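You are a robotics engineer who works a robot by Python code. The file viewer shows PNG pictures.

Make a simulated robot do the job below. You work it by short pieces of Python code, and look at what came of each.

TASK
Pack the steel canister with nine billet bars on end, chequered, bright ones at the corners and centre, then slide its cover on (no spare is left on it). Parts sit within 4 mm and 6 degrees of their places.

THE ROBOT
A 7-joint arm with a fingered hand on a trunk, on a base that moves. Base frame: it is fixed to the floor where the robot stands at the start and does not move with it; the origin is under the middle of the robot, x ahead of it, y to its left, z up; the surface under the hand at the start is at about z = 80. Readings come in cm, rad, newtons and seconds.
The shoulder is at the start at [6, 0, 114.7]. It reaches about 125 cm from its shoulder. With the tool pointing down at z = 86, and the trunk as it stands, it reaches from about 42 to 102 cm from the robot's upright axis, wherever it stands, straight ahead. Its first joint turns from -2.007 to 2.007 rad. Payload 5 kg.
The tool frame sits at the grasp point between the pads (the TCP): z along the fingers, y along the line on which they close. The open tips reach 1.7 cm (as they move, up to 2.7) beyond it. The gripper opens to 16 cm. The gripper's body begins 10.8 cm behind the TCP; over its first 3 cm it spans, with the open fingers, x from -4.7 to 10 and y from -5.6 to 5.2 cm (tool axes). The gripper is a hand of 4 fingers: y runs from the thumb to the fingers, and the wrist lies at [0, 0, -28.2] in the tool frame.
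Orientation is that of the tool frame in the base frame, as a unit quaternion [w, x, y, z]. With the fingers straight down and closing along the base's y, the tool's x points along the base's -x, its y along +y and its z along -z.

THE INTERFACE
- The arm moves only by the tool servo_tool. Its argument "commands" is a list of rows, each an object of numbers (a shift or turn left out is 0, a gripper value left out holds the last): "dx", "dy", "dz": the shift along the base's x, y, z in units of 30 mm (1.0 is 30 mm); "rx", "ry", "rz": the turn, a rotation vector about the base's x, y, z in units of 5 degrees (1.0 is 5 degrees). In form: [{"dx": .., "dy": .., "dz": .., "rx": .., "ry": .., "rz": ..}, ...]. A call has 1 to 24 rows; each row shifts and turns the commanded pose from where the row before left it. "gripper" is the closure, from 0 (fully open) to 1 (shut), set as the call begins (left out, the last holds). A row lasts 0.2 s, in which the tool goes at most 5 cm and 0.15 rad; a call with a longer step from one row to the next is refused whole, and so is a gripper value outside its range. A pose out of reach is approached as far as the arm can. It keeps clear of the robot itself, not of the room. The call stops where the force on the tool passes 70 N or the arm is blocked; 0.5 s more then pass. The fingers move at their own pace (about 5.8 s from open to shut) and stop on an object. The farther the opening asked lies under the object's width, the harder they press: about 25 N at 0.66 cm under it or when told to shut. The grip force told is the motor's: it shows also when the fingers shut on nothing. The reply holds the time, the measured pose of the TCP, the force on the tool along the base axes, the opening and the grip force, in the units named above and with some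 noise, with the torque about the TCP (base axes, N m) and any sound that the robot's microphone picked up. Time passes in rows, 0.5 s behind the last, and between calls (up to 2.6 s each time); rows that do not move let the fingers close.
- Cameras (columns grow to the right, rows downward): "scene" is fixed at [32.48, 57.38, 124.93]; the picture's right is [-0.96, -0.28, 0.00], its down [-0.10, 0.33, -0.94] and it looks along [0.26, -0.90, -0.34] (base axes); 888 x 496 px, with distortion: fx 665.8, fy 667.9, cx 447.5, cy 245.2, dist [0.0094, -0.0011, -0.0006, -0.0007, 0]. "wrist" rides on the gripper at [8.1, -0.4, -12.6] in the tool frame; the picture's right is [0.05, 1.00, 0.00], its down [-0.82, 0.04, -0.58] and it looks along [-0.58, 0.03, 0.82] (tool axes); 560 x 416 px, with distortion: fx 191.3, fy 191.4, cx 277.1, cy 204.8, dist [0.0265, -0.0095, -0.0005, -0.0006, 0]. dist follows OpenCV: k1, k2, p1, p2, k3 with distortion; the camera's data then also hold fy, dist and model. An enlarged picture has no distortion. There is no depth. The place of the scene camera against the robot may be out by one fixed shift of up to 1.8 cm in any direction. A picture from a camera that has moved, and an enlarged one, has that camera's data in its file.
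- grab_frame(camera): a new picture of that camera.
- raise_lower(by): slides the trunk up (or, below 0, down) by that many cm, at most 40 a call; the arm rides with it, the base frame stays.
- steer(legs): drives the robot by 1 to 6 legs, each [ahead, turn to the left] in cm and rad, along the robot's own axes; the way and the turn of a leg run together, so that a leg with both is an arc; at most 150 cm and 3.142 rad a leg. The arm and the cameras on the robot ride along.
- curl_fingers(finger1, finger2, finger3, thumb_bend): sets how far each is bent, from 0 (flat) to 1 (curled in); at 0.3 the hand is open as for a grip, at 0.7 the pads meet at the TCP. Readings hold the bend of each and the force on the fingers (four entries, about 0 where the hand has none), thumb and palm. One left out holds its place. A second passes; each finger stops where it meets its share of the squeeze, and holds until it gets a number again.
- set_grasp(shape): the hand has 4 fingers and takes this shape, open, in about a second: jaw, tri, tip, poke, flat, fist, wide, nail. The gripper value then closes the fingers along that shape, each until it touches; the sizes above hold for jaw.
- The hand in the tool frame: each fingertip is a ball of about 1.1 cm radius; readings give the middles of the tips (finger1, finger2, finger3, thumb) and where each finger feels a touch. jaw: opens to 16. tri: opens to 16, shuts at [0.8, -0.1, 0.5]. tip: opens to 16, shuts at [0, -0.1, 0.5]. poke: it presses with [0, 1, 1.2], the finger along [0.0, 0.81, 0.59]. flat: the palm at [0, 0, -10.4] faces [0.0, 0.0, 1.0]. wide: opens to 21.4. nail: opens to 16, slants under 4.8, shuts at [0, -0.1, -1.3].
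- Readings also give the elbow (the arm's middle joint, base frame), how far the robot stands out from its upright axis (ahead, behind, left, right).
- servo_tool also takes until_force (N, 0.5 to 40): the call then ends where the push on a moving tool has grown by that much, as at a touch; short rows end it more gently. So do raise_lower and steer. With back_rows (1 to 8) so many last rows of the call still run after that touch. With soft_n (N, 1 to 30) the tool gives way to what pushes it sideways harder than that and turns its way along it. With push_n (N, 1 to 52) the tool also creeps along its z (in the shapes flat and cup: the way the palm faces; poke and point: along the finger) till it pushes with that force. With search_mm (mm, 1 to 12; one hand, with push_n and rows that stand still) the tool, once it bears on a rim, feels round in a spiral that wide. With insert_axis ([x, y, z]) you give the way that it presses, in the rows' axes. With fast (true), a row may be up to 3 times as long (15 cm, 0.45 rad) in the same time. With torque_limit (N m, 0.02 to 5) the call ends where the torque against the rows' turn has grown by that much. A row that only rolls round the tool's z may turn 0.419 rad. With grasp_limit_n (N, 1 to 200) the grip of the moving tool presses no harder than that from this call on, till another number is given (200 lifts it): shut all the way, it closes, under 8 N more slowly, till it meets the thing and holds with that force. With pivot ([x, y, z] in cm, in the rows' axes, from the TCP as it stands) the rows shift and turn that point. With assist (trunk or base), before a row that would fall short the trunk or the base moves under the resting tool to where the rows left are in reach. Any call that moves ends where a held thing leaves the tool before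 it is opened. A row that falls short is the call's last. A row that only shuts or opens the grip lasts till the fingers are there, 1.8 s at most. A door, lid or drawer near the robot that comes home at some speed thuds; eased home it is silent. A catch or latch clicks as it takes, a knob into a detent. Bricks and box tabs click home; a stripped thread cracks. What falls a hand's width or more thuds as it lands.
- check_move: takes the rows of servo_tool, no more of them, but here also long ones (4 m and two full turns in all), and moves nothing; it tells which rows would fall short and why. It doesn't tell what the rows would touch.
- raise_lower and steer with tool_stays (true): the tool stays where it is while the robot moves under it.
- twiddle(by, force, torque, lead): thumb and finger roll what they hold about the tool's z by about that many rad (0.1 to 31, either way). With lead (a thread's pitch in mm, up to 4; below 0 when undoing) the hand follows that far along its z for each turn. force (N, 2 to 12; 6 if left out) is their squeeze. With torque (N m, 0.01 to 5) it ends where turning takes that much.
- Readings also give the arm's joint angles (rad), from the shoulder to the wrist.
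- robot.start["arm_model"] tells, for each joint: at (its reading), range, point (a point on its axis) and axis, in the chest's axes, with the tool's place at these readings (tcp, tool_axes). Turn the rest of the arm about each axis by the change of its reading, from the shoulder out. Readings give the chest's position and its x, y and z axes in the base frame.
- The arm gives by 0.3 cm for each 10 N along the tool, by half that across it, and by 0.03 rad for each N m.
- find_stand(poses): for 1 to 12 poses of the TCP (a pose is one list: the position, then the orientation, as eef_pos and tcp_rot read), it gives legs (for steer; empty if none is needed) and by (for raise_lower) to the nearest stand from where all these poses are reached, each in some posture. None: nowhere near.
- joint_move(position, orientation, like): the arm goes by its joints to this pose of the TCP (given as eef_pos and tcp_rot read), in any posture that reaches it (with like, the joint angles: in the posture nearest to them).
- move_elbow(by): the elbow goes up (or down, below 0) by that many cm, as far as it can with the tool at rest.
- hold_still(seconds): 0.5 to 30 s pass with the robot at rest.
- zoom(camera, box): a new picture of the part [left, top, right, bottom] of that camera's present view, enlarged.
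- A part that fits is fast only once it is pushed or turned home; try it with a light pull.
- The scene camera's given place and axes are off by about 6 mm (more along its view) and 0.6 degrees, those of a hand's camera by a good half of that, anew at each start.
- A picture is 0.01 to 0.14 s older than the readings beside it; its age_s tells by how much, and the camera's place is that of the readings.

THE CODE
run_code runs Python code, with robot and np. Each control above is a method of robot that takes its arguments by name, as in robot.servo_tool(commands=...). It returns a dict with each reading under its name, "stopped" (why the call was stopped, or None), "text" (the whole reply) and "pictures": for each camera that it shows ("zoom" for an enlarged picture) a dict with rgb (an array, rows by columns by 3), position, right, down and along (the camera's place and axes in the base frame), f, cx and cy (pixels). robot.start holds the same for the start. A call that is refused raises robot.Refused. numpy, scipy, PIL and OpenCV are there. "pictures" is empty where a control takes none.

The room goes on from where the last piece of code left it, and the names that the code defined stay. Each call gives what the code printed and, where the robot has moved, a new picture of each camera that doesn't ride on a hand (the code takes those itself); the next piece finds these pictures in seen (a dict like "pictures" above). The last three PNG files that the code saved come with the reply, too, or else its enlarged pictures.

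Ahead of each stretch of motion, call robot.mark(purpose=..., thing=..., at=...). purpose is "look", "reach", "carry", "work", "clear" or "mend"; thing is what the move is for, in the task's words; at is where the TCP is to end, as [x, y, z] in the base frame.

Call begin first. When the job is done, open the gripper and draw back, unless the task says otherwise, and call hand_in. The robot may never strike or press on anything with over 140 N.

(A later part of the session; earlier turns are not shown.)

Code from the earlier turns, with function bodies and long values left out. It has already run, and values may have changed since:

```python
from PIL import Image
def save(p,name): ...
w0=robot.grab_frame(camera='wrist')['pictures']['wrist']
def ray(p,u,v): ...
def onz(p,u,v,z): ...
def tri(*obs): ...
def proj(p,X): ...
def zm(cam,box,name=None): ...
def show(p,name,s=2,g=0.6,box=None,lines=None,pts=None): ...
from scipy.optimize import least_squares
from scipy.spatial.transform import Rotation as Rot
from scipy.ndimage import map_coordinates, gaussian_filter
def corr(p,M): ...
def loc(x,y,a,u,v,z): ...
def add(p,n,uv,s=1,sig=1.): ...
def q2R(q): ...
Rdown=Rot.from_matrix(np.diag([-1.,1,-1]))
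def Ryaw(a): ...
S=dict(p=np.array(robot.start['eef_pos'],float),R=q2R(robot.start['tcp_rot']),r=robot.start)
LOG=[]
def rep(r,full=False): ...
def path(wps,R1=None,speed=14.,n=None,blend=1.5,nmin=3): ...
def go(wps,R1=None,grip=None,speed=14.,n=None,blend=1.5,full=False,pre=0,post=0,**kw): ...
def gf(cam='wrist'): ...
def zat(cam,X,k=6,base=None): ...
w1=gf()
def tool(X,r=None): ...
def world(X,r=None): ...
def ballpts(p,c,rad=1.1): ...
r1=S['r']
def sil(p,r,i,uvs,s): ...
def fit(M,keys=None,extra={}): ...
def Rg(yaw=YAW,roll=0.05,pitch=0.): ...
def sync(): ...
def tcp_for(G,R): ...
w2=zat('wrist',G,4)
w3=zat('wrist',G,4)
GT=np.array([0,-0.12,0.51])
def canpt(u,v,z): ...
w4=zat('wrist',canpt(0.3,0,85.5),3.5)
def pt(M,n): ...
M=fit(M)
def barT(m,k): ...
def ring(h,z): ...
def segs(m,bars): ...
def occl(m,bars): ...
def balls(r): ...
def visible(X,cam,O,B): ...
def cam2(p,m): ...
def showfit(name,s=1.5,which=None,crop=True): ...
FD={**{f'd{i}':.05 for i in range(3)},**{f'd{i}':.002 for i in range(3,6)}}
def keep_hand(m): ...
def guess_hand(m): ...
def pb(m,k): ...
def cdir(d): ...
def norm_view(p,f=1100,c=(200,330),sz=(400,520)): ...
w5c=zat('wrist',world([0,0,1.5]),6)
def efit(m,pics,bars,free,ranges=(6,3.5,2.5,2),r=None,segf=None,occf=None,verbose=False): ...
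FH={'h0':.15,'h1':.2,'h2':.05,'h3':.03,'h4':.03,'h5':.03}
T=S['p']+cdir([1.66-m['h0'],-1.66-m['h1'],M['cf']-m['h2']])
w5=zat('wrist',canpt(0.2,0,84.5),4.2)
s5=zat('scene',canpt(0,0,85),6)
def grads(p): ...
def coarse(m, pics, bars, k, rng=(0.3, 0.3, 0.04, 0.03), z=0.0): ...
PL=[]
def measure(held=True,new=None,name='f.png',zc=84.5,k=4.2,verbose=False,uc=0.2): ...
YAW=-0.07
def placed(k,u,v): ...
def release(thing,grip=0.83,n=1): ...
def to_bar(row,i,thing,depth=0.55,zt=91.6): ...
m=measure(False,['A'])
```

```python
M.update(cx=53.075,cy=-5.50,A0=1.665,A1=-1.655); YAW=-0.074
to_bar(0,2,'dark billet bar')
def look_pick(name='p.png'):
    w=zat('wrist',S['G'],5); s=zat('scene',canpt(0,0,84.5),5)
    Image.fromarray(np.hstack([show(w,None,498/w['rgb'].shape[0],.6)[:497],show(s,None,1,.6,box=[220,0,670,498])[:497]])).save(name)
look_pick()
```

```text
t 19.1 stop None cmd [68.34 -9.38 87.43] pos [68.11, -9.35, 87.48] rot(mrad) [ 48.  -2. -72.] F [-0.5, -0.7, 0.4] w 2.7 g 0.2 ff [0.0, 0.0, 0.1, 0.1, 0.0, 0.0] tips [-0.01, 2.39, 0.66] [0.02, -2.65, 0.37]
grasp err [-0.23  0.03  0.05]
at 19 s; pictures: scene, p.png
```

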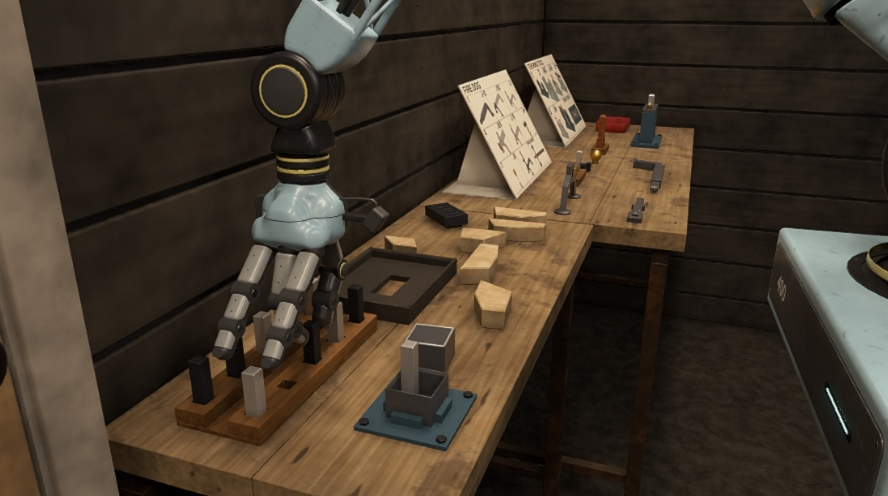

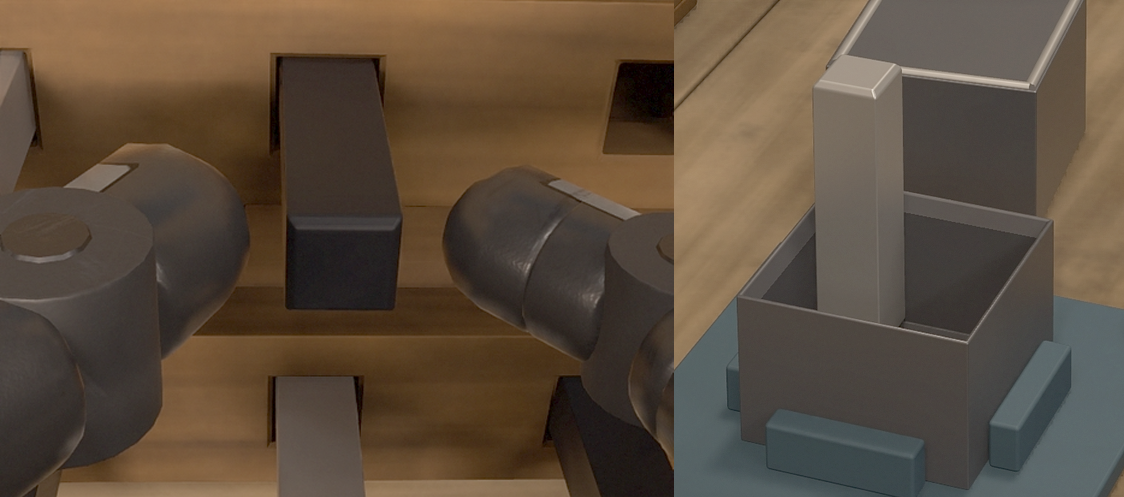

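```python
def pinch(d=(0,0,0)):
    r=go([S['p']+np.array(d)],grip=1.0,n=1,post=3,grasp_limit_n=10)
    assert 0.9<r['width']<1.7 and r['finger forces'][1]>4
    S['hand']=(tool([S['G'][0],S['G'][1],M['bz']-7+0.03]),q2R(r['tcp_rot']).inv()*Rot.from_rotvec([0,0,M['ca']]))
def carry(u,v,z,thing,final,zt=96.0):
    foot=S['p']+S['R'].apply(S['hand'][0]); T=S['p']+canpt(u,v,z)-foot
    robot.mark(purpose='carry',thing=thing,at=(S['p']+canpt(*final)-foot).tolist())
    p0=S['p'].copy()
    return go([[p0[0],p0[1],zt+1.],[T[0],T[1],zt+1.],T],speed=14,blend=2.5)
pinch()
carry(-0.5,-1.25,81.8,'dark billet bar',(0.05,-1.66,M['cf']))
m=measure()
```

```text
t 21.1 stop None cmd [68.34 -9.38 87.43] pos [68.12, -9.34, 87.48] rot(mrad) [ 48.  -4. -72.] F [-0.3, -0.5, -0.3] w 1.3 g 10.0 ff [0.1, 8.4, 0.1, 0.1, 8.4, 0.0] tips [-0.01, 1.51, 0.6] [0.03, -1.9, 0.34]
    mean force: [-0.07, -0.06, 0.05]
    touch: [-, [0.07, 0.71, 0.64], -, [0.0, -0.91, 0.44]]
t 25.2 stop None cmd [52.3  -6.59 88.79] pos [52.18, -6.46, 88.75] rot(mrad) [ 48.  -2. -72.] F [-0.7, 0.6, -1.4] w 1.3 g 9.5 ff [0.1, 8.4, 0.1, 0.0, 8.5, 0.0] tips [-0.01, 1.51, 0.6] [0.03, -1.9, 0.34]
    touch: [-, [-0.01, 0.72, 0.59], -, [-0.02, -0.84, 0.46]]
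d [-0.01 -0.01 -0.01] can 53.08 -5.53 -0.067
A foot [ 1.62 -1.64 80.94] top [ 1.62 -1.64 87.94] rot(mrad) [ 0. -0. -1.] sd [0.01 0.02 0.  ]
h foot [-0.98 -1.23 81.76] top [-0.65 -1.14 88.75] rot(mrad) [-13.  48.   1.] sd [0.03 0.02 0.04]
at 25 s; pictures: scene, f.png
```

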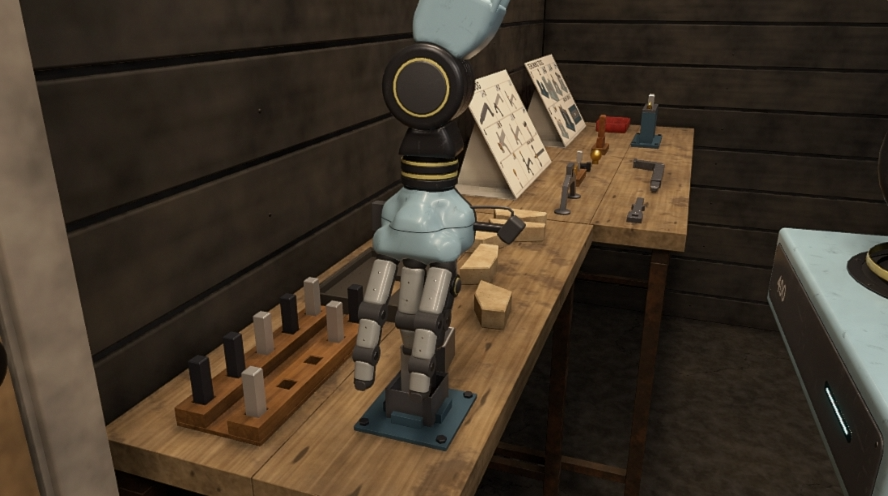

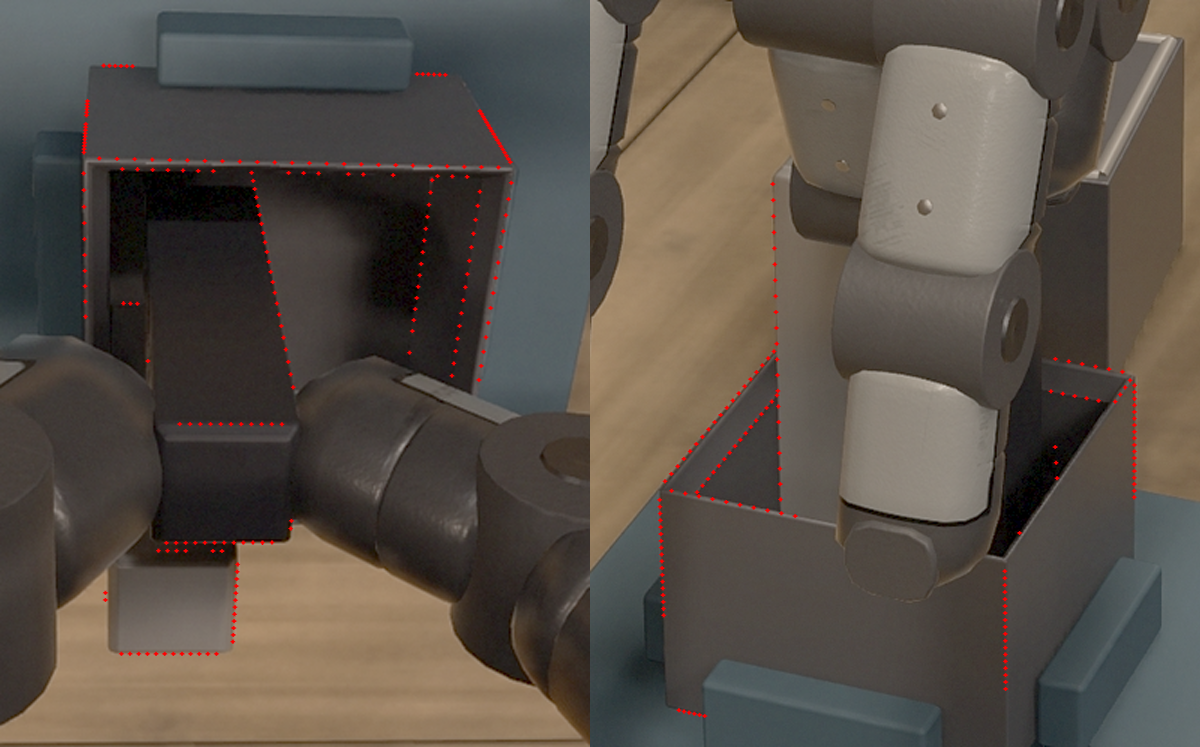

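```python
def tocan(X,m=None):
    m=m or M; return Rot.from_rotvec([0,0,-m['ca']]).apply(np.array(X)-[m['cx'],m['cy'],0])
w,s=S['pics']; q=cam2(w,m); sc=1.5*498/w['rgb'].shape[0]
u0=proj(q,canpt(-1.4,-1.23,81.9))[0,0]
print(tocan(onz(q,u0,221/sc,81.87),m)+[.8,0,0], {k:round(v,3) for k,v in guess_hand(M).items() if k[0]=='h'})
wb=zat('wrist',world([0,0,2.5]),6); show(wb,'a.png',1.6,0.4)
sb=zat('scene',canpt(0,0,85),6); show(sb,'b.png',1.6,0.35,box=[250,0,650,498])
```

```text
[-0.12 -1.19 81.87] {'h0': np.float64(-0.624), 'h1': np.float64(-1.137), 'h2': np.float64(81.763), 'h3': np.float64(-0.0), 'h4': np.float64(0.002), 'h5': np.float64(0.0)}
at 25 s; pictures: a.png, b.png
```

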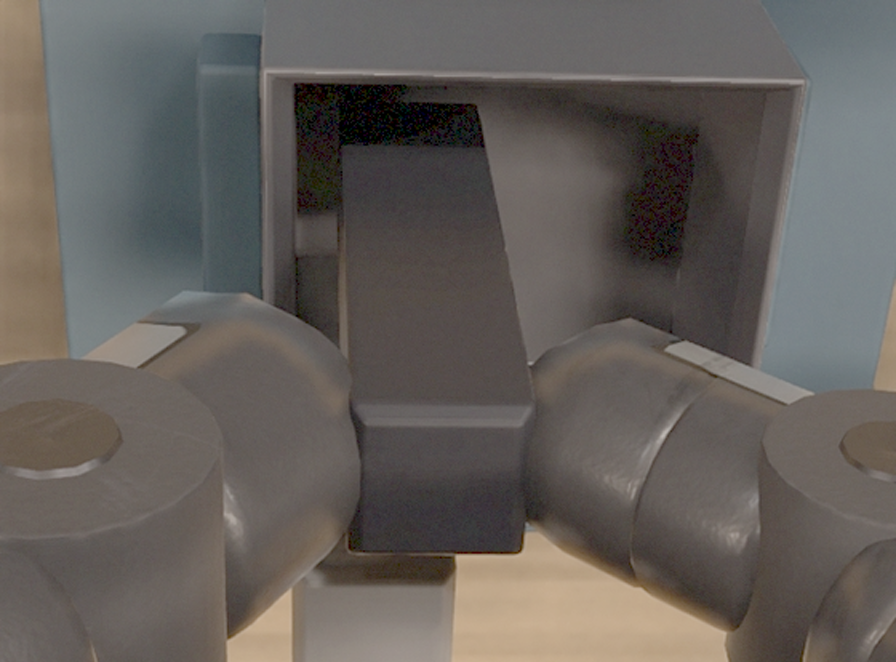

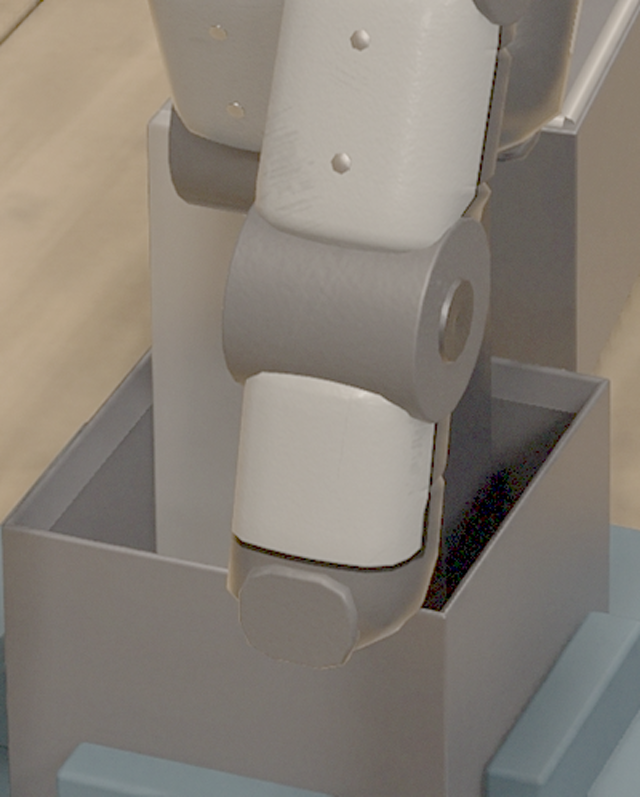

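```python
T=S['p']+cdir([0.66,-0.48,M['cf']-81.76+0.05])
r=go([T+[0,0,.45]],n=4)
m=measure()
```

```text
t 26.3 stop None cmd [52.92 -7.12 88.47] pos [52.67, -7.06, 88.58] rot(mrad) [ 48.  -2. -72.] F [-0.1, -0.5, -1.9] w 1.3 g 10.6 ff [0.0, 8.4, 0.0, 0.1, 8.4, 0.1] tips [-0.01, 1.51, 0.6] [0.03, -1.9, 0.34]
    touch: [-, [0.02, 0.77, 0.61], -, [-0.03, -0.91, 0.32]]
d [-0.01 -0.01  0.03] can 53.08 -5.53 -0.067
A foot [ 1.64 -1.67 80.94] top [ 1.64 -1.67 87.94] rot(mrad) [ 0. -0.  1.] sd [0.01 0.02 0.  ]
h foot [-0.42 -1.8  81.58] top [-0.05 -1.69 88.56] rot(mrad) [-15.  53.  -0.] sd [0.04 0.03 0.04]
at 26 s; pictures: scene, f.png
```

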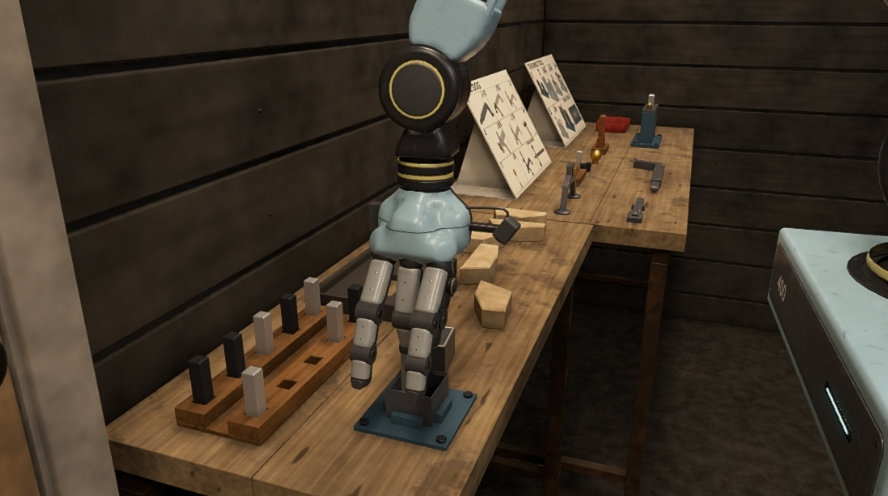

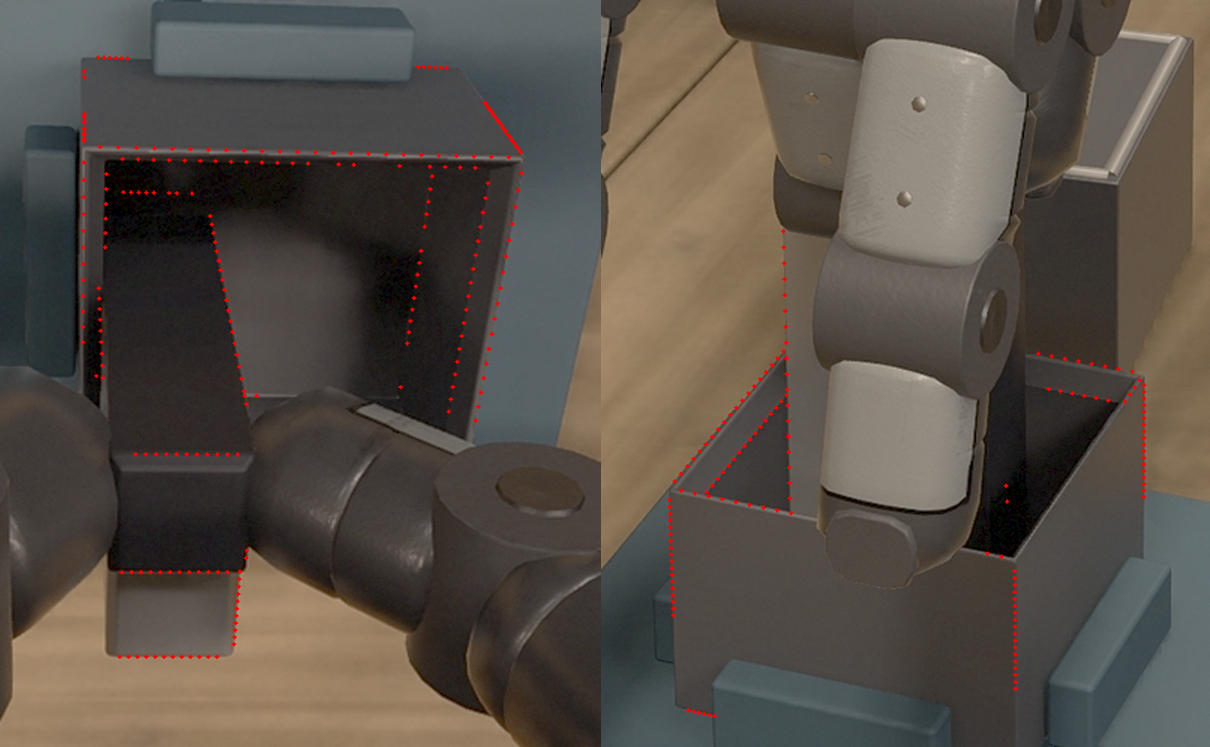

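```python
def coarse(m,pics,bars,k,rng=(.45,.3,.07,.03),z=0.):
    sg=[s for s in segs(m,bars) if s[2].startswith(k+'v') or s[2].startswith(k+'lo') or s[2].startswith(k+'hi')]
    sub=[]
    for a,b,nm in sg:
        n=3 if nm.startswith(k+'v') else 1
        sub+=[(a+(b-a)*i/n,a+(b-a)*(i+1)/n) for i in range(n)]
    NS=20
    X=np.array([a+(b-a)*t for a,b in sub for t in np.linspace(.06,.94,NS)]); D=np.array([b-a for a,b in sub for t in range(NS)]); sid=np.repeat(np.arange(len(sub)),NS)
    O=occl(m,bars);B=balls(S['r']); f=((X[:,2]-m[k+'2'])/7)[:,None]; V=[]
    for p in pics:
        q=cam2(p,m); uv=proj(q,X); H,Wd=p['rgb'].shape[:2]
        ok=visible(X,q['position'],O,B)&(uv>5).all(1)&(uv[:,0]<Wd-5)&(uv[:,1]<H-5)
        if ok.sum()==0: continue
        tg=proj(q,X+D*1e-3)-uv; tg/=np.linalg.norm(tg,axis=1)[:,None]
        Jx=(proj(q,X+cdir([.01,0,0]))-uv)*100;Jy=(proj(q,X+cdir([0,.01,0]))-uv)*100;Jz=(proj(q,X+[0,0,.01])-uv)*100
        A=(sid[ok][:,None]==np.unique(sid[ok])[None]).astype(np.float32)
        V.append(([g.mean(2) for g in grads(p)],uv[ok],np.stack([-tg[:,1],tg[:,0]],1)[ok],np.stack([Jx,Jy,Jx*f*7,Jy*f*7,Jz])[:,ok],A))
    def score(C):
        sc=np.zeros(len(C))
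        for (gx,gy),uv,nr,J,A in V:
            P=np.rint(uv[None]+np.einsum('ck,knd->cnd',C,J)).astype(int); u=P[...,0].clip(0,gx.shape[1]-1);v=P[...,1].clip(0,gx.shape[0]-1)
            g=gx[v,u]*nr[None,:,0]+gy[v,u]*nr[None,:,1]; g=g/(abs(g)+4); sc+=abs(g@A).sum(1)
        return sc-8*((C[:,0]+7*C[:,2])/.4)**2
    rs=np.random.RandomState(0); w=np.array([*rng,z]); C=rs.uniform(-1,1,(20000,5))*w; sc=score(C)
    for sh in (.15,.08,.04):
        top=C[np.argsort(-sc)[:60]]; mix=top[rs.randint(60,size=1000)].copy(); mix[:,[1,3]]=top[rs.randint(60,size=1000)][:,[1,3]]
        C=np.vstack([top,mix,np.repeat(top,60,0)+rs.randn(3600,5)*w*sh]); sc=score(C)
    c=C[sc.argmax()]
    return {**m,k+'0':m[k+'0']+c[0],k+'1':m[k+'1']+c[1],k+'4':m[k+'4']+c[2],k+'3':m[k+'3']-c[3],k+'2':m[k+'2']+c[4]}
_zm=zm
def zm(cam,box,name=None):
    ps=[_zm(cam,box) for _ in range(3)]; p=ps[0]; S['same']=bool((ps[0]['rgb']==ps[1]['rgb']).all())
    p['rgb']=np.mean([q['rgb'] for q in ps],0); return p
m=measure(name=None); print(S['same'])
r=go([S['p']+cdir([0.06,0,-0.58])],n=2,post=2)
m=measure()
```

```text
d [-0.01 -0.01  0.02] can 53.08 -5.53 -0.066
A foot [ 1.64 -1.67 80.94] top [ 1.64 -1.67 87.94] rot(mrad) [ 0. -0.  0.] sd [0.01 0.02 0.  ]
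h foot [ 0.39 -1.6  81.59] top [-0.15 -1.71 88.57] rot(mrad) [ 16. -78.  10.] sd [0.03 0.02 0.05]
False
t 27.2 stop None cmd [52.98 -7.12 87.89] pos [52.93, -7.08, 88.08] rot(mrad) [ 48.  -4. -72.] F [-0.2, -0.4, -0.9] w 1.3 g 9.6 ff [0.0, 8.5, 0.1, 0.1, 8.5, 0.0] tips [-0.01, 1.51, 0.6] [0.03, -1.9, 0.34]
    mean force: [-0.13, -0.51, -1.14]
    touch: [-, [-0.02, 0.76, 0.61], -, [-0.02, -1.01, 0.42]]
d [ 0.03  0.02 -0.04] can 53.08 -5.53 -0.066
A foot [ 1.62 -1.65 80.94] top [ 1.61 -1.65 87.94] rot(mrad) [ 0. -1. -6.] sd [0.02 0.02 0.  ]
h foot [ 0.65 -1.53 81.11] top [ 0.2  -1.63 88.1 ] rot(mrad) [ 14. -65.   9.] sd [0.03 0.02 0.05]
at 27 s; pictures: scene, f.png
```

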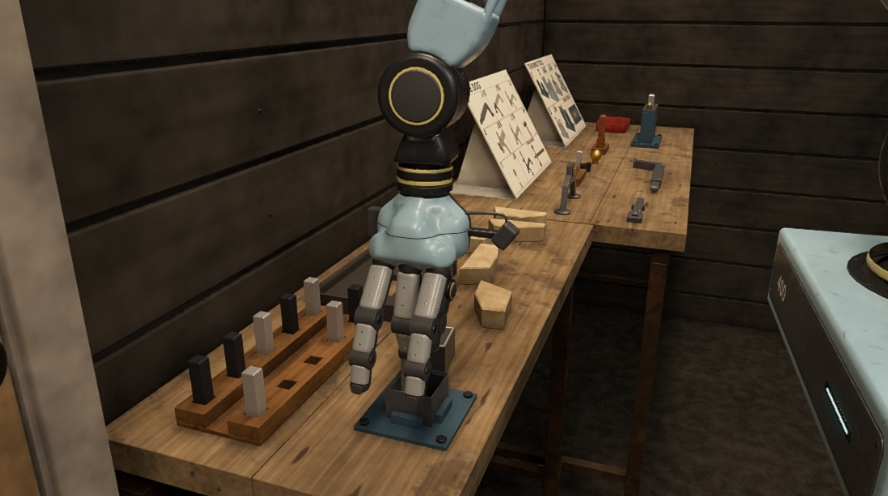

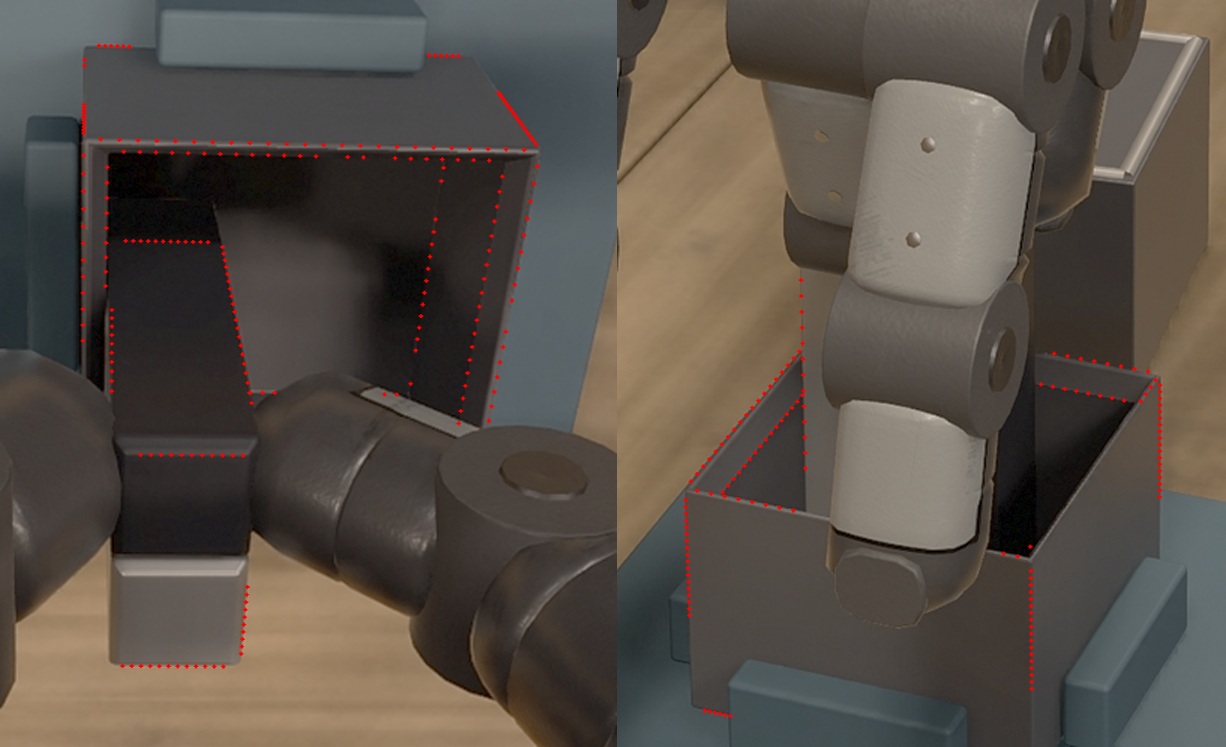

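```python
def measure(held=True,new=None,name='f.png',zc=84.5,k=4.2,verbose=False,uc=0.2,rng=(.15,.25,.015,.025),vc=0.):
    w=zat('wrist',canpt(uc,vc,zc),k); s=zat('scene',canpt(0,0,max(85.3,zc-1)),5); pics=[w,s]; S['pics']=pics
    m=guess_hand(M) if held else dict(M); bars=PL+(['h'] if held else [])
    m=efit(m,pics,bars,{**FD,'cx':.02,'cy':.02,'ca':.003},ranges=(6,3),segf=lambda m,b:segs(m,[]))
    if held:
        for i in range(3): m[f'h{i}']+=m[f'd{i}']
    free={**FD,'cx':.02,'cy':.02,'ca':.003}
    for b in PL:
        if new and b in new: m=coarse(m,pics,bars,b,(.2,.2,.003,.003))
        free.update({b+'0':.05,b+'1':.05,b+'5':.02,b+'3':.002,b+'4':.002})
    if held: m=coarse(m,pics,bars,'h',rng); free.update(FH)
    m=efit(m,pics,bars,free,ranges=(3.5,2.5,2),verbose=verbose)
    print('d',np.array([m[f'd{i}'] for i in range(3)]),'can',round(m['cx'],2),round(m['cy'],2),round(m['ca'],3))
    print(' '.join(f"{b}({m[b+'0']:.2f},{m[b+'1']:.2f},{m[b+'5']*1e3:.0f})" for b in PL))
    if held: pb(m,'h')
    if name: showfit(name,1.3)
    return m
FH={'h0':.1,'h1':.1,'h2':.04,'h3':.012,'h4':.01,'h5':.02}
m=measure()
```

```text
d [ 0.05  0.02 -0.05] can 53.08 -5.53 -0.066
A(1.62,-1.65,-6)
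h foot [ 0.31 -1.61 81.01] top [ 0.22 -1.61 88.01] rot(mrad) [  0. -13.  -2.] sd [0.04 0.02 0.04]
at 27 s; pictures: f.png
```

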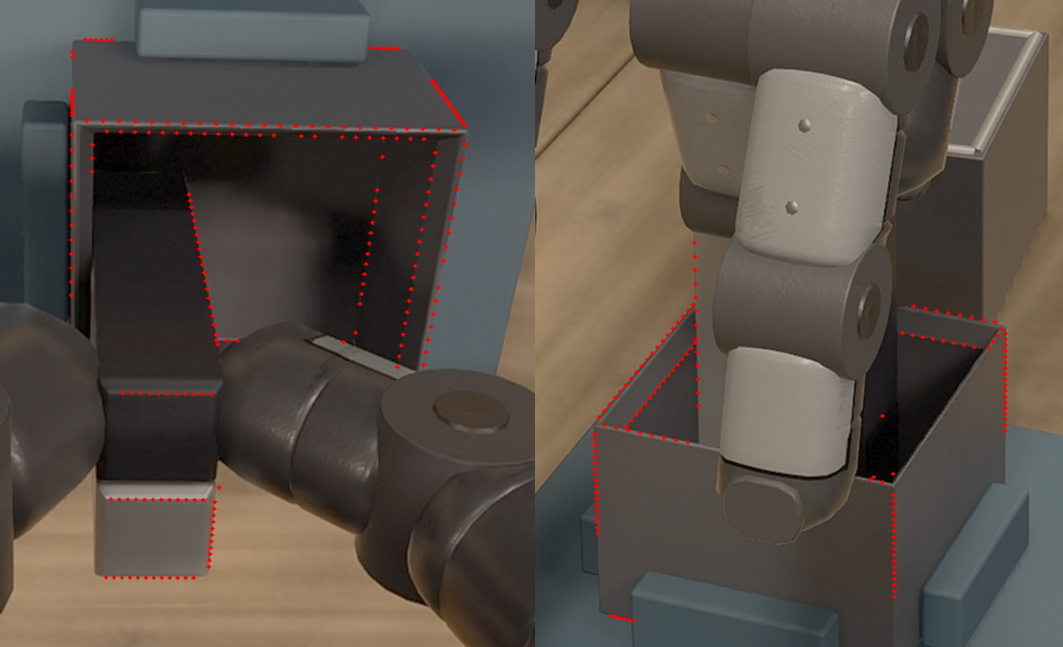

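```python
CH=0.125
_segs=segs
def segs(m,bars):
    out=_segs(m,bars)
    for k in bars:
        t,R=barT(m,k); tp=ring(m['bh']-CH,m['bl'])
        out.append((t+R@tp[0],t+R@tp[1],k+'hit'))
    return out
m=measure(name=None)
r=go([S['p']+cdir([0.0,-0.07,-0.12])],n=1)
release('dark billet bar'); placed('B',0.04,-1.65)
m=measure(False,['B'])
```

```text
d [ 0.04  0.02 -0.08] can 53.08 -5.53 -0.066
A(1.63,-1.65,3)
h foot [ 0.02 -1.69 81.02] top [ 0.01 -1.67 88.02] rot(mrad) [-2. -2. -1.] sd [0.03 0.02 0.04]
t 27.7 stop None cmd [52.98 -7.19 87.77] pos [52.99, -7.11, 87.75] rot(mrad) [ 48.  -2. -70.] F [-1.0, 0.1, 1.3] w 1.31 g 10.2 ff [0.0, 9.4, 0.0, 0.0, 8.7, 0.0] tips [-0.01, 1.51, 0.6] [0.02, -1.91, 0.28]
    touch: [-, [0.01, 0.75, 0.61], -, [0.02, -0.91, 0.43]]
t 29.2 stop None cmd [52.98 -7.19 87.77] pos [53.0, -7.13, 87.75] rot(mrad) [ 48.  -4. -72.] F [-0.6, 0.9, -0.9] w 2.72 g 0.0 ff [0.1, 0.0, 0.0, 0.0, 0.0, 0.0] tips [0.03, 2.4, 0.7] [-0.06, -2.61, 0.39]
    mean force: [-0.16, 0.2, 0.36]
d [ 0.09  0.05 -0.18] can 53.07 -5.51 -0.066
A(1.67,-1.66,1) B(0.02,-1.67,7)
at 29 s; pictures: scene, f.png
```

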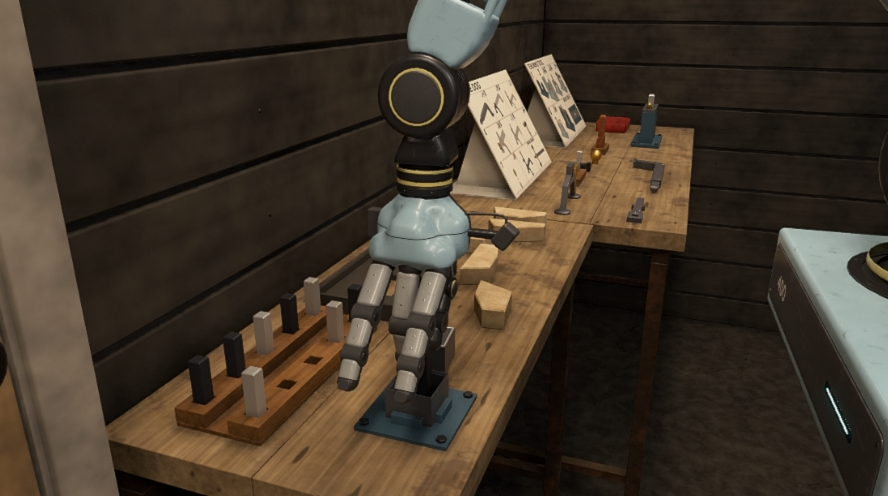

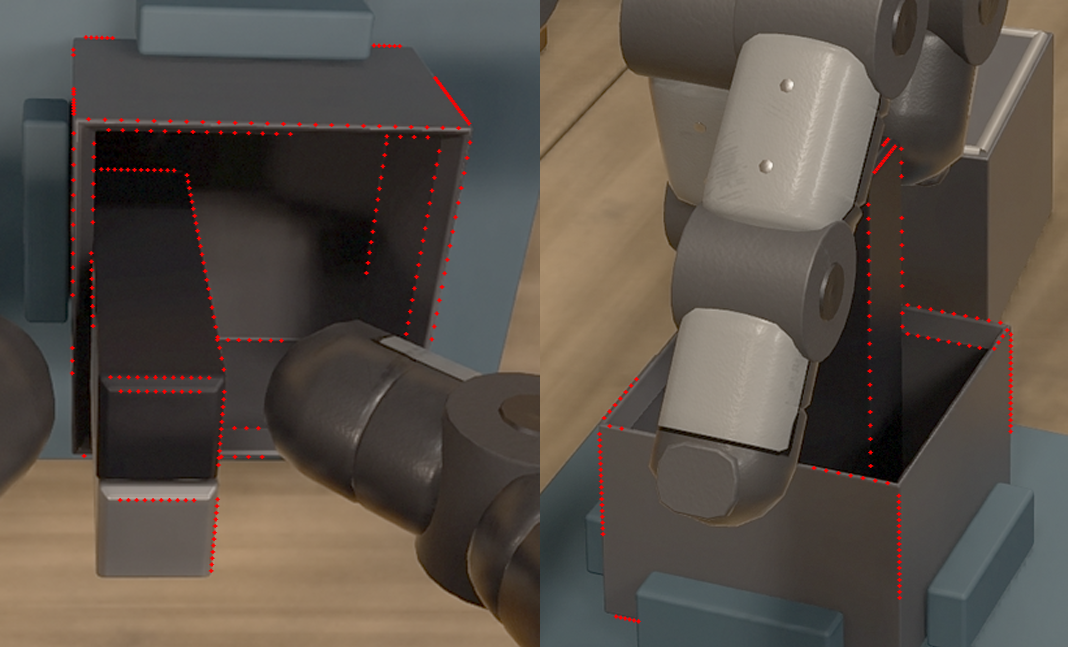

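```python
M.update(B0=0.03,B1=-1.665)
def to_bar(row,i,thing,depth=0.55,zt=91.6,off=(0.15,-0.03,-0.04)):
    b=pt(M,('bar',row,i,0,0)); G=np.array([b[0],b[1],M['bz']-depth]); T=tcp_for(G,Rg(YAW))+off; S['G']=G
    robot.mark(purpose='reach',thing=thing,at=T.tolist())
    p0=S['p'].copy(); z=max(zt,p0[2]+1.5)
    go([[p0[0],p0[1],z],[T[0],T[1],zt+.5],T],Rg(YAW),grip=0.83,speed=15,blend=1.8)
    print('grasp err',world(GT)-G)
to_bar(0,1,'bright billet bar'); look_pick()
sa=zat('scene',canpt(0,0,84.8),5.3)
fr={'cx':.05,'cy':.05,'ca':.005,'bl':.2,'bh':.02}
for b in PL: fr.update({b+'0':.05,b+'1':.01,b+'5':.02})
m=efit(M,[sa],PL,fr,verbose=True); showfit('f.png',2)
```

```text
t 32.2 stop None cmd [ 68.1  -15.38  87.39] pos [68.08, -15.36, 87.51] rot(mrad) [ 48.  -4. -72.] F [-0.4, 1.0, 0.0] w 2.72 g 0.1 ff [0.0, 0.0, 0.1, 0.0, 0.0, 0.0] tips [0.03, 2.4, 0.7] [-0.06, -2.61, 0.39]
grasp err [ 0.13 -0.01  0.08]
rms 0.28145801405670634 cx=53.076±0.005, cy=-5.519±0.009, ca=-0.071±0.002, bl=6.952±0.011, bh=0.799±0.007, A0=1.639±0.012, A1=-1.653±0.009, A5=-0.003±0.014, B0=0.015±0.012, B1=-1.668±0.009, B5=0.020±0.008
scene rim0:0.7(4) cv0:-0.1(18) rim1:-0.5(24) cv1:0.0(16) foot1:0.4(6) rim2:0.1(19) in2:-0.0(16) cv2:-0.0(18) rim3:-0.7(9) in3:0.2(8) floor3:0.3(1) Ahi1:-0.0(12) Av2:0.2(21) Ahi2:-0.8(12) Bv0:0.2(24) Bhi0:-0.6(12) Bv1:-0.1(21) Bhi1:-0.4(12) Ahit:0.1(10) Bhit:1.1(10)
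at 32 s; pictures: scene, p.png, f.png
```

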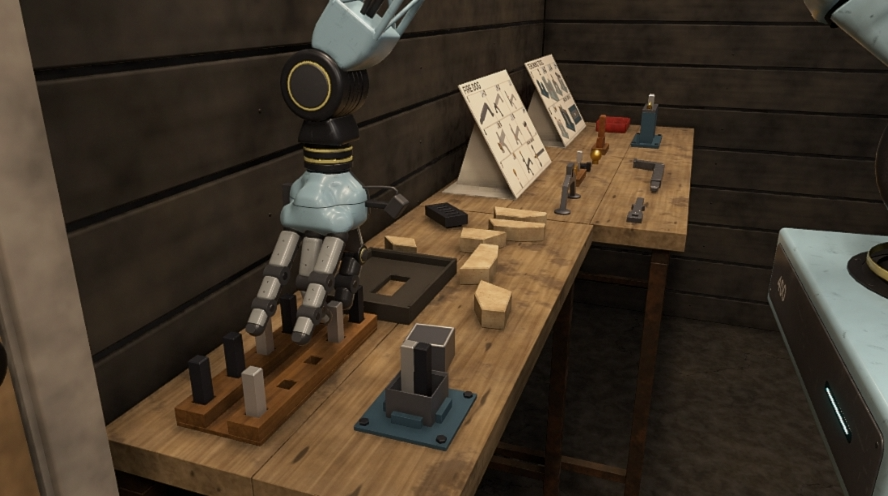

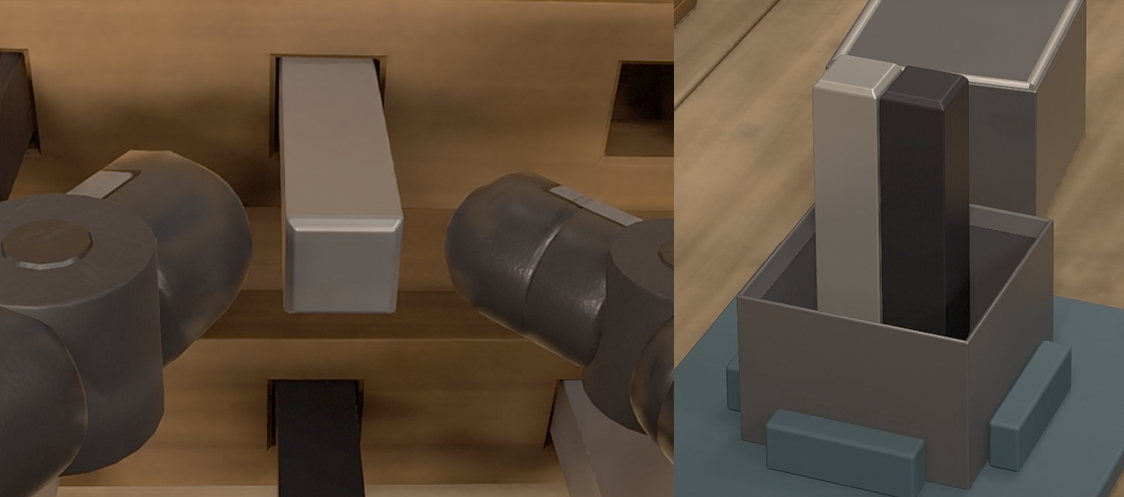

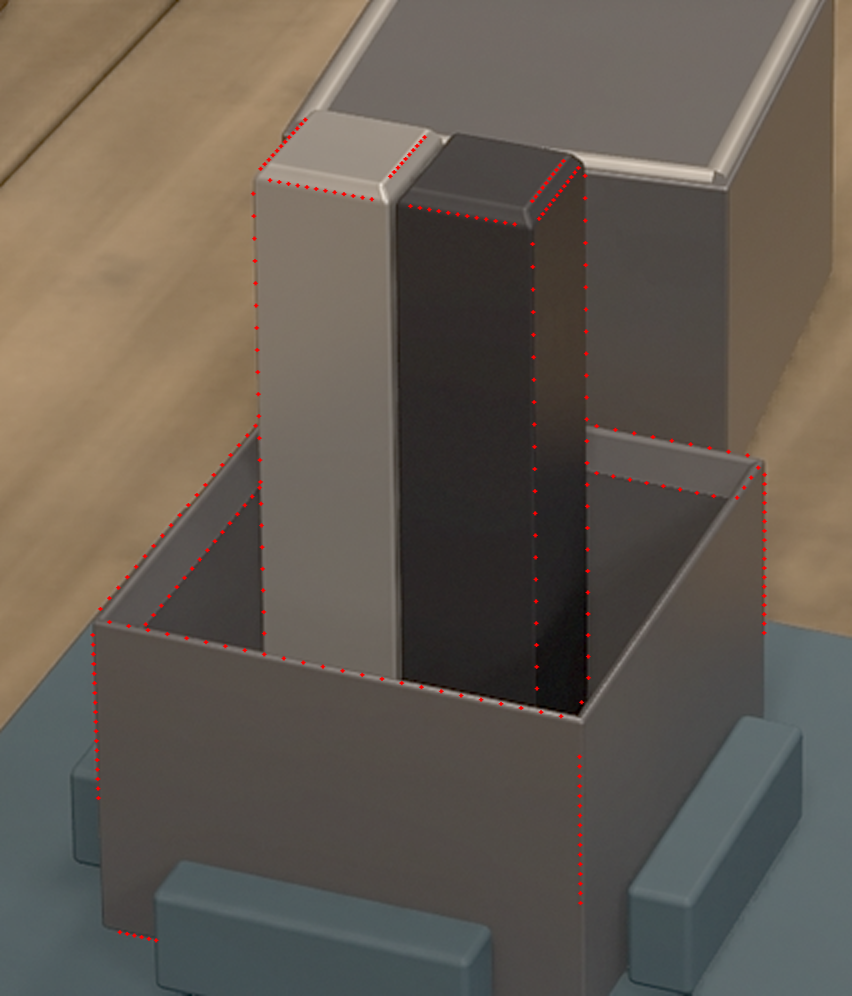

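```python
M.update(A0=1.645,B0=0.02,cy=-5.515,ca=-0.069)
def Rcam(p): return Rot.from_matrix(np.array([p['right'],p['down'],p['along']]).T)
for p,r_ in ((w0,robot.start),(w1,r1)):
    print(tool(p['position'],r_),(q2R(r_['tcp_rot']).inv()*Rcam(p)).as_rotvec()*1000)
CT=(tool(w0['position'],robot.start)+tool(w1['position'],r1))/2
CR=Rot.concatenate([q2R(robot.start['tcp_rot']).inv()*Rcam(w0),q2R(r1['tcp_rot']).inv()*Rcam(w1)]).mean()
def tcp_of(p):
    R=Rcam(p)*CR.inv(); return np.array(p['position'])-R.apply(CT),R
for p,t in ((w2,7.7),(w3,9.0),(w4,12.2),(w5c,13.7),(w5,14.9),(wb,25.2),(S['pics'][0],29.2),(gf(),32.2)):
    c,l=[x for x in LOG if abs(x[1]['time']-t)<.05][0]; X,R=tcp_of(p)
    print(t,'cmd',c,'read',l['eef_pos'],'cam',X,((R*Rdown.inv()).as_rotvec()*1000).round(0))
print(robot.grab_frame(camera='wrist')['text'])
```

```text
[  8.14  -0.38 -12.52] [-491.07 -469.36 1465.59]
[  8.02  -0.53 -12.63] [-489.09 -465.62 1467.06]
7.7 cmd [68.65 -3.44 87.54] read [68.81, -3.36, 87.56] cam [68.71 -3.59 87.65] [ 49.  -0. -63.]
9.0 cmd [68.52 -3.5  87.54] read [68.72, -3.48, 87.4] cam [68.6  -3.6  87.49] [ 49.  -1. -63.]
12.2 cmd [54.41 -6.78 91.87] read [54.24, -6.7, 91.83] cam [54.24 -6.79 91.9 ] [ 48.  -1. -63.]
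13.7 cmd [54.56 -7.13 88.38] read [54.41, -6.98, 88.51] cam [54.53 -7.04 88.37] [ 50.  -1. -63.]
14.9 cmd [54.61 -7.3  87.75] read [54.58, -7.3, 87.86] cam [54.44 -7.28 87.88] [ 50.   1. -63.]
25.2 cmd [52.3  -6.59 88.79] read [52.18, -6.46, 88.75] cam [52.23 -6.53 88.84] [ 49.  -0. -71.]
29.2 cmd [52.98 -7.19 87.77] read [53.0, -7.13, 87.75] cam [52.83 -7.23 87.97] [ 49.  -2. -71.]
32.2 cmd [ 68.1  -15.38  87.39] read [68.08, -15.36, 87.51] cam [ 67.95 -15.34  87.46] [ 49.  -3. -71.]
taken
at 32 s; pictures: none, as the robot has not moved
```

```python
FD={**{f'd{i}':.08 for i in range(3)},**{f'd{i}':.0015 for i in range(3,6)}}; M['d5']=-0.003
def pinch(d=(0,0,0)):
    r=go([S['p']+np.array(d)],grip=1.0,n=1,post=2,grasp_limit_n=10)
    assert 0.9<r['width']<1.7 and r['finger forces'][1]>4
    S['hand']=(S['R'].inv().apply(np.array([S['G'][0],S['G'][1],M['bz']-7+0.03])-S['p']),S['R'].inv()*Rot.from_rotvec([0,0,M['ca']]))
def guess_hand(m):
    t,R=S['hand']; Rc=Rot.from_rotvec([0,0,m['ca']]); u=tocan(S['p']+S['R'].apply(t),m); rv=(Rc.inv()*S['R']*R).as_rotvec()
    return {**m,**{f'h{i}':v for i,v in enumerate([*u,*rv])}}
def keep_hand(m):
    t,R=barT(m,'h'); S['hand']=(S['R'].inv().apply(t-S['p']),S['R'].inv()*Rot.from_matrix(R))
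def measure(held=True,new=None,name='f.png',zc=84.5,k=4.2,verbose=False,uc=0.2,rng=(.18,.25,.015,.025),vc=0.):
    w=zat('wrist',canpt(uc,vc,zc),k); s=zat('scene',canpt(0,0,max(85.3,zc-1)),5); pics=[w,s]; S['pics']=pics
    m=guess_hand(M) if held else dict(M); bars=PL+(['h'] if held else [])
    if held: print('guess',np.array([m[f'h{i}'] for i in range(3)]))
    m=efit(m,pics,bars,{**FD,'cx':.02,'cy':.02,'ca':.003},ranges=(8,4,3),segf=lambda m,b:segs(m,[]))
    free={**FD,'cx':.02,'cy':.02,'ca':.003}
    for b in PL:
        if new and b in new: m=coarse(m,pics,bars,b,(.2,.2,.003,.003))
        free.update({b+'0':.04,b+'1':.04,b+'5':.02,b+'3':.002,b+'4':.002})
    if held: m=coarse(m,pics,bars,'h',rng); free.update(FH)
    m=efit(m,pics,bars,free,ranges=(3.5,2.5,2),verbose=verbose)
    print('d',np.array([m[f'd{i}'] for i in range(3)]),'can',round(m['cx'],2),round(m['cy'],2),round(m['ca'],3))
    print(' '.join(f"{b}({m[b+'0']:.2f},{m[b+'1']:.2f},{m[b+'5']*1e3:.0f})" for b in PL))
    if held: pb(m,'h')
    if name: showfit(name,1.3)
    return m
def go2(legs,**kw):
    # several eased stretches in one call
    p0=S['p'].copy(); rows=[]
    for wps,o in legs:
        rows+=path(wps,**o); S['p']=np.array(wps[-1],float)
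        if o.get('R1') is not None: S['R']=o['R1']
    r=robot.servo_tool(commands=rows,**kw)
    if r['stopped']: S['p']=np.array(r['eef_pos'],float)
    rep(r); return r
def carry(u,v,z,thing,final,zt=96.6,side=(0,0)):
    foot=S['p']+S['R'].apply(S['hand'][0]); T=S['p']+canpt(u,v,z)-foot
    robot.mark(purpose='carry',thing=thing,at=(S['p']+canpt(*final)-foot).tolist())
    p0=S['p'].copy(); A=np.array([T[0]+side[0],T[1]+side[1],zt])
    return go2([([[p0[0],p0[1],zt],A,A-[0,0,.5]],dict(n=16,blend=3)),([T],dict(n=6))])
pinch()
carry(-2.0,-1.55,84.8,'bright billet bar',(-1.63,-1.66,M['cf']),side=(-.3,.2))
m=measure(zc=85.8,k=3.5,uc=-.5)
```

```text
t 33.9 stop None cmd [ 68.1  -15.38  87.39] pos [68.08, -15.37, 87.48] rot(mrad) [ 48.  -4. -72.] F [0.2, -0.1, -0.2] w 1.21 g 10.1 ff [0.0, 8.8, 0.1, 0.1, 8.8, 0.0] tips [-0.02, 1.53, 0.64] [-0.02, -1.9, 0.42]
    mean force: [0.12, -0.05, 0.13]
    touch: [-, [-0.01, 0.68, 0.54], -, [-0.06, -0.93, 0.42]]
t 38.6 stop None cmd [51.13 -6.86 91.7 ] pos [50.97, -6.91, 91.7] rot(mrad) [ 48.  -2. -72.] F [0.4, -0.2, -0.7] w 1.21 g 9.7 ff [0.0, 8.8, 0.1, 0.0, 8.7, 0.1] tips [-0.02, 1.53, 0.64] [-0.02, -1.9, 0.42]
    touch: [-, [0.04, 0.69, 0.63], -, [0.04, -0.9, 0.36]]
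guess [-2.   -1.55 84.8 ]
d [-0.04  0.    0.03] can 53.08 -5.54 -0.067
A(1.64,-1.65,16) B(0.02,-1.64,12)
h foot [-1.88 -1.58 84.82] top [-1.84 -1.51 91.82] rot(mrad) [-11.   7.  -6.] sd [0.02 0.02 0.03]
at 39 s; pictures: scene, f.png
```

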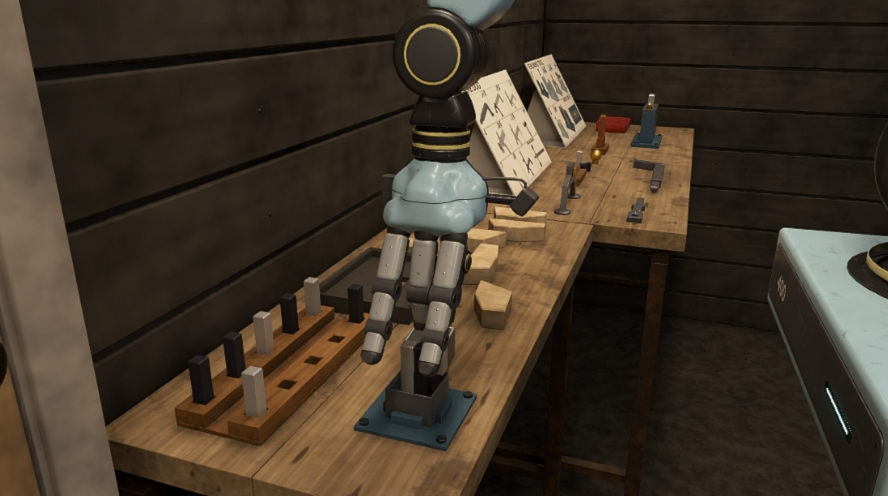

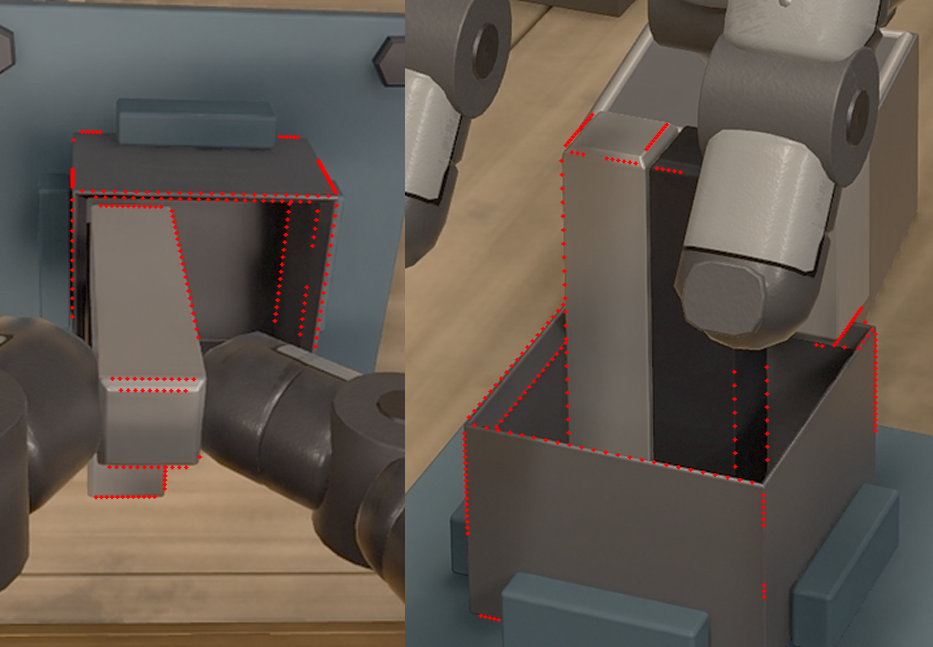

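```python
keep_hand(m)
def insert(m,u,v,z,dv_end=0.,du_end=0.,n=7,f=4.):
    d=cdir([u-m['h0'],v-m['h1'],0]); A=S['p']+d+[0,0,-.3]; T=S['p']+d+cdir([du_end,dv_end,z-m['h2']])
    rows=path([A],n=2); p0=S['p'].copy()
    for i in range(n): rows.append(dict(zip(['dx','dy','dz'],map(float,(T-A)/n/3))))
    r=robot.servo_tool(commands=rows,until_force=f); S['p']=T
    if r['stopped']: S['p']=np.array(r['eef_pos'],float)
    rep(r); return r
r=insert(m,-1.63,-1.62,M['cf']+0.02,dv_end=-0.07)
m=measure(uc=-1)
```

```text
t 40.9 stop None cmd [51.38 -6.99 87.84] pos [51.26, -6.92, 87.81] rot(mrad) [ 50.  -4. -72.] F [-0.5, 0.8, -2.1] w 1.21 g 10.0 ff [0.0, 9.1, 0.0, 0.0, 8.5, 0.1] tips [-0.02, 1.53, 0.64] [-0.02, -1.9, 0.42]
    touch: [-, [0.01, 0.73, 0.64], -, [0.02, -0.99, 0.43]]
guess [-1.62 -1.72 80.96]
d [ 0.07  0.06 -0.02] can 53.08 -5.54 -0.066
A(1.64,-1.65,5) B(0.02,-1.68,1)
h foot [-1.53 -1.6  80.95] top [-1.56 -1.7  87.95] rot(mrad) [14. -4. -7.] sd [0.06 0.03 0.04]
at 41 s; pictures: scene, f.png
```

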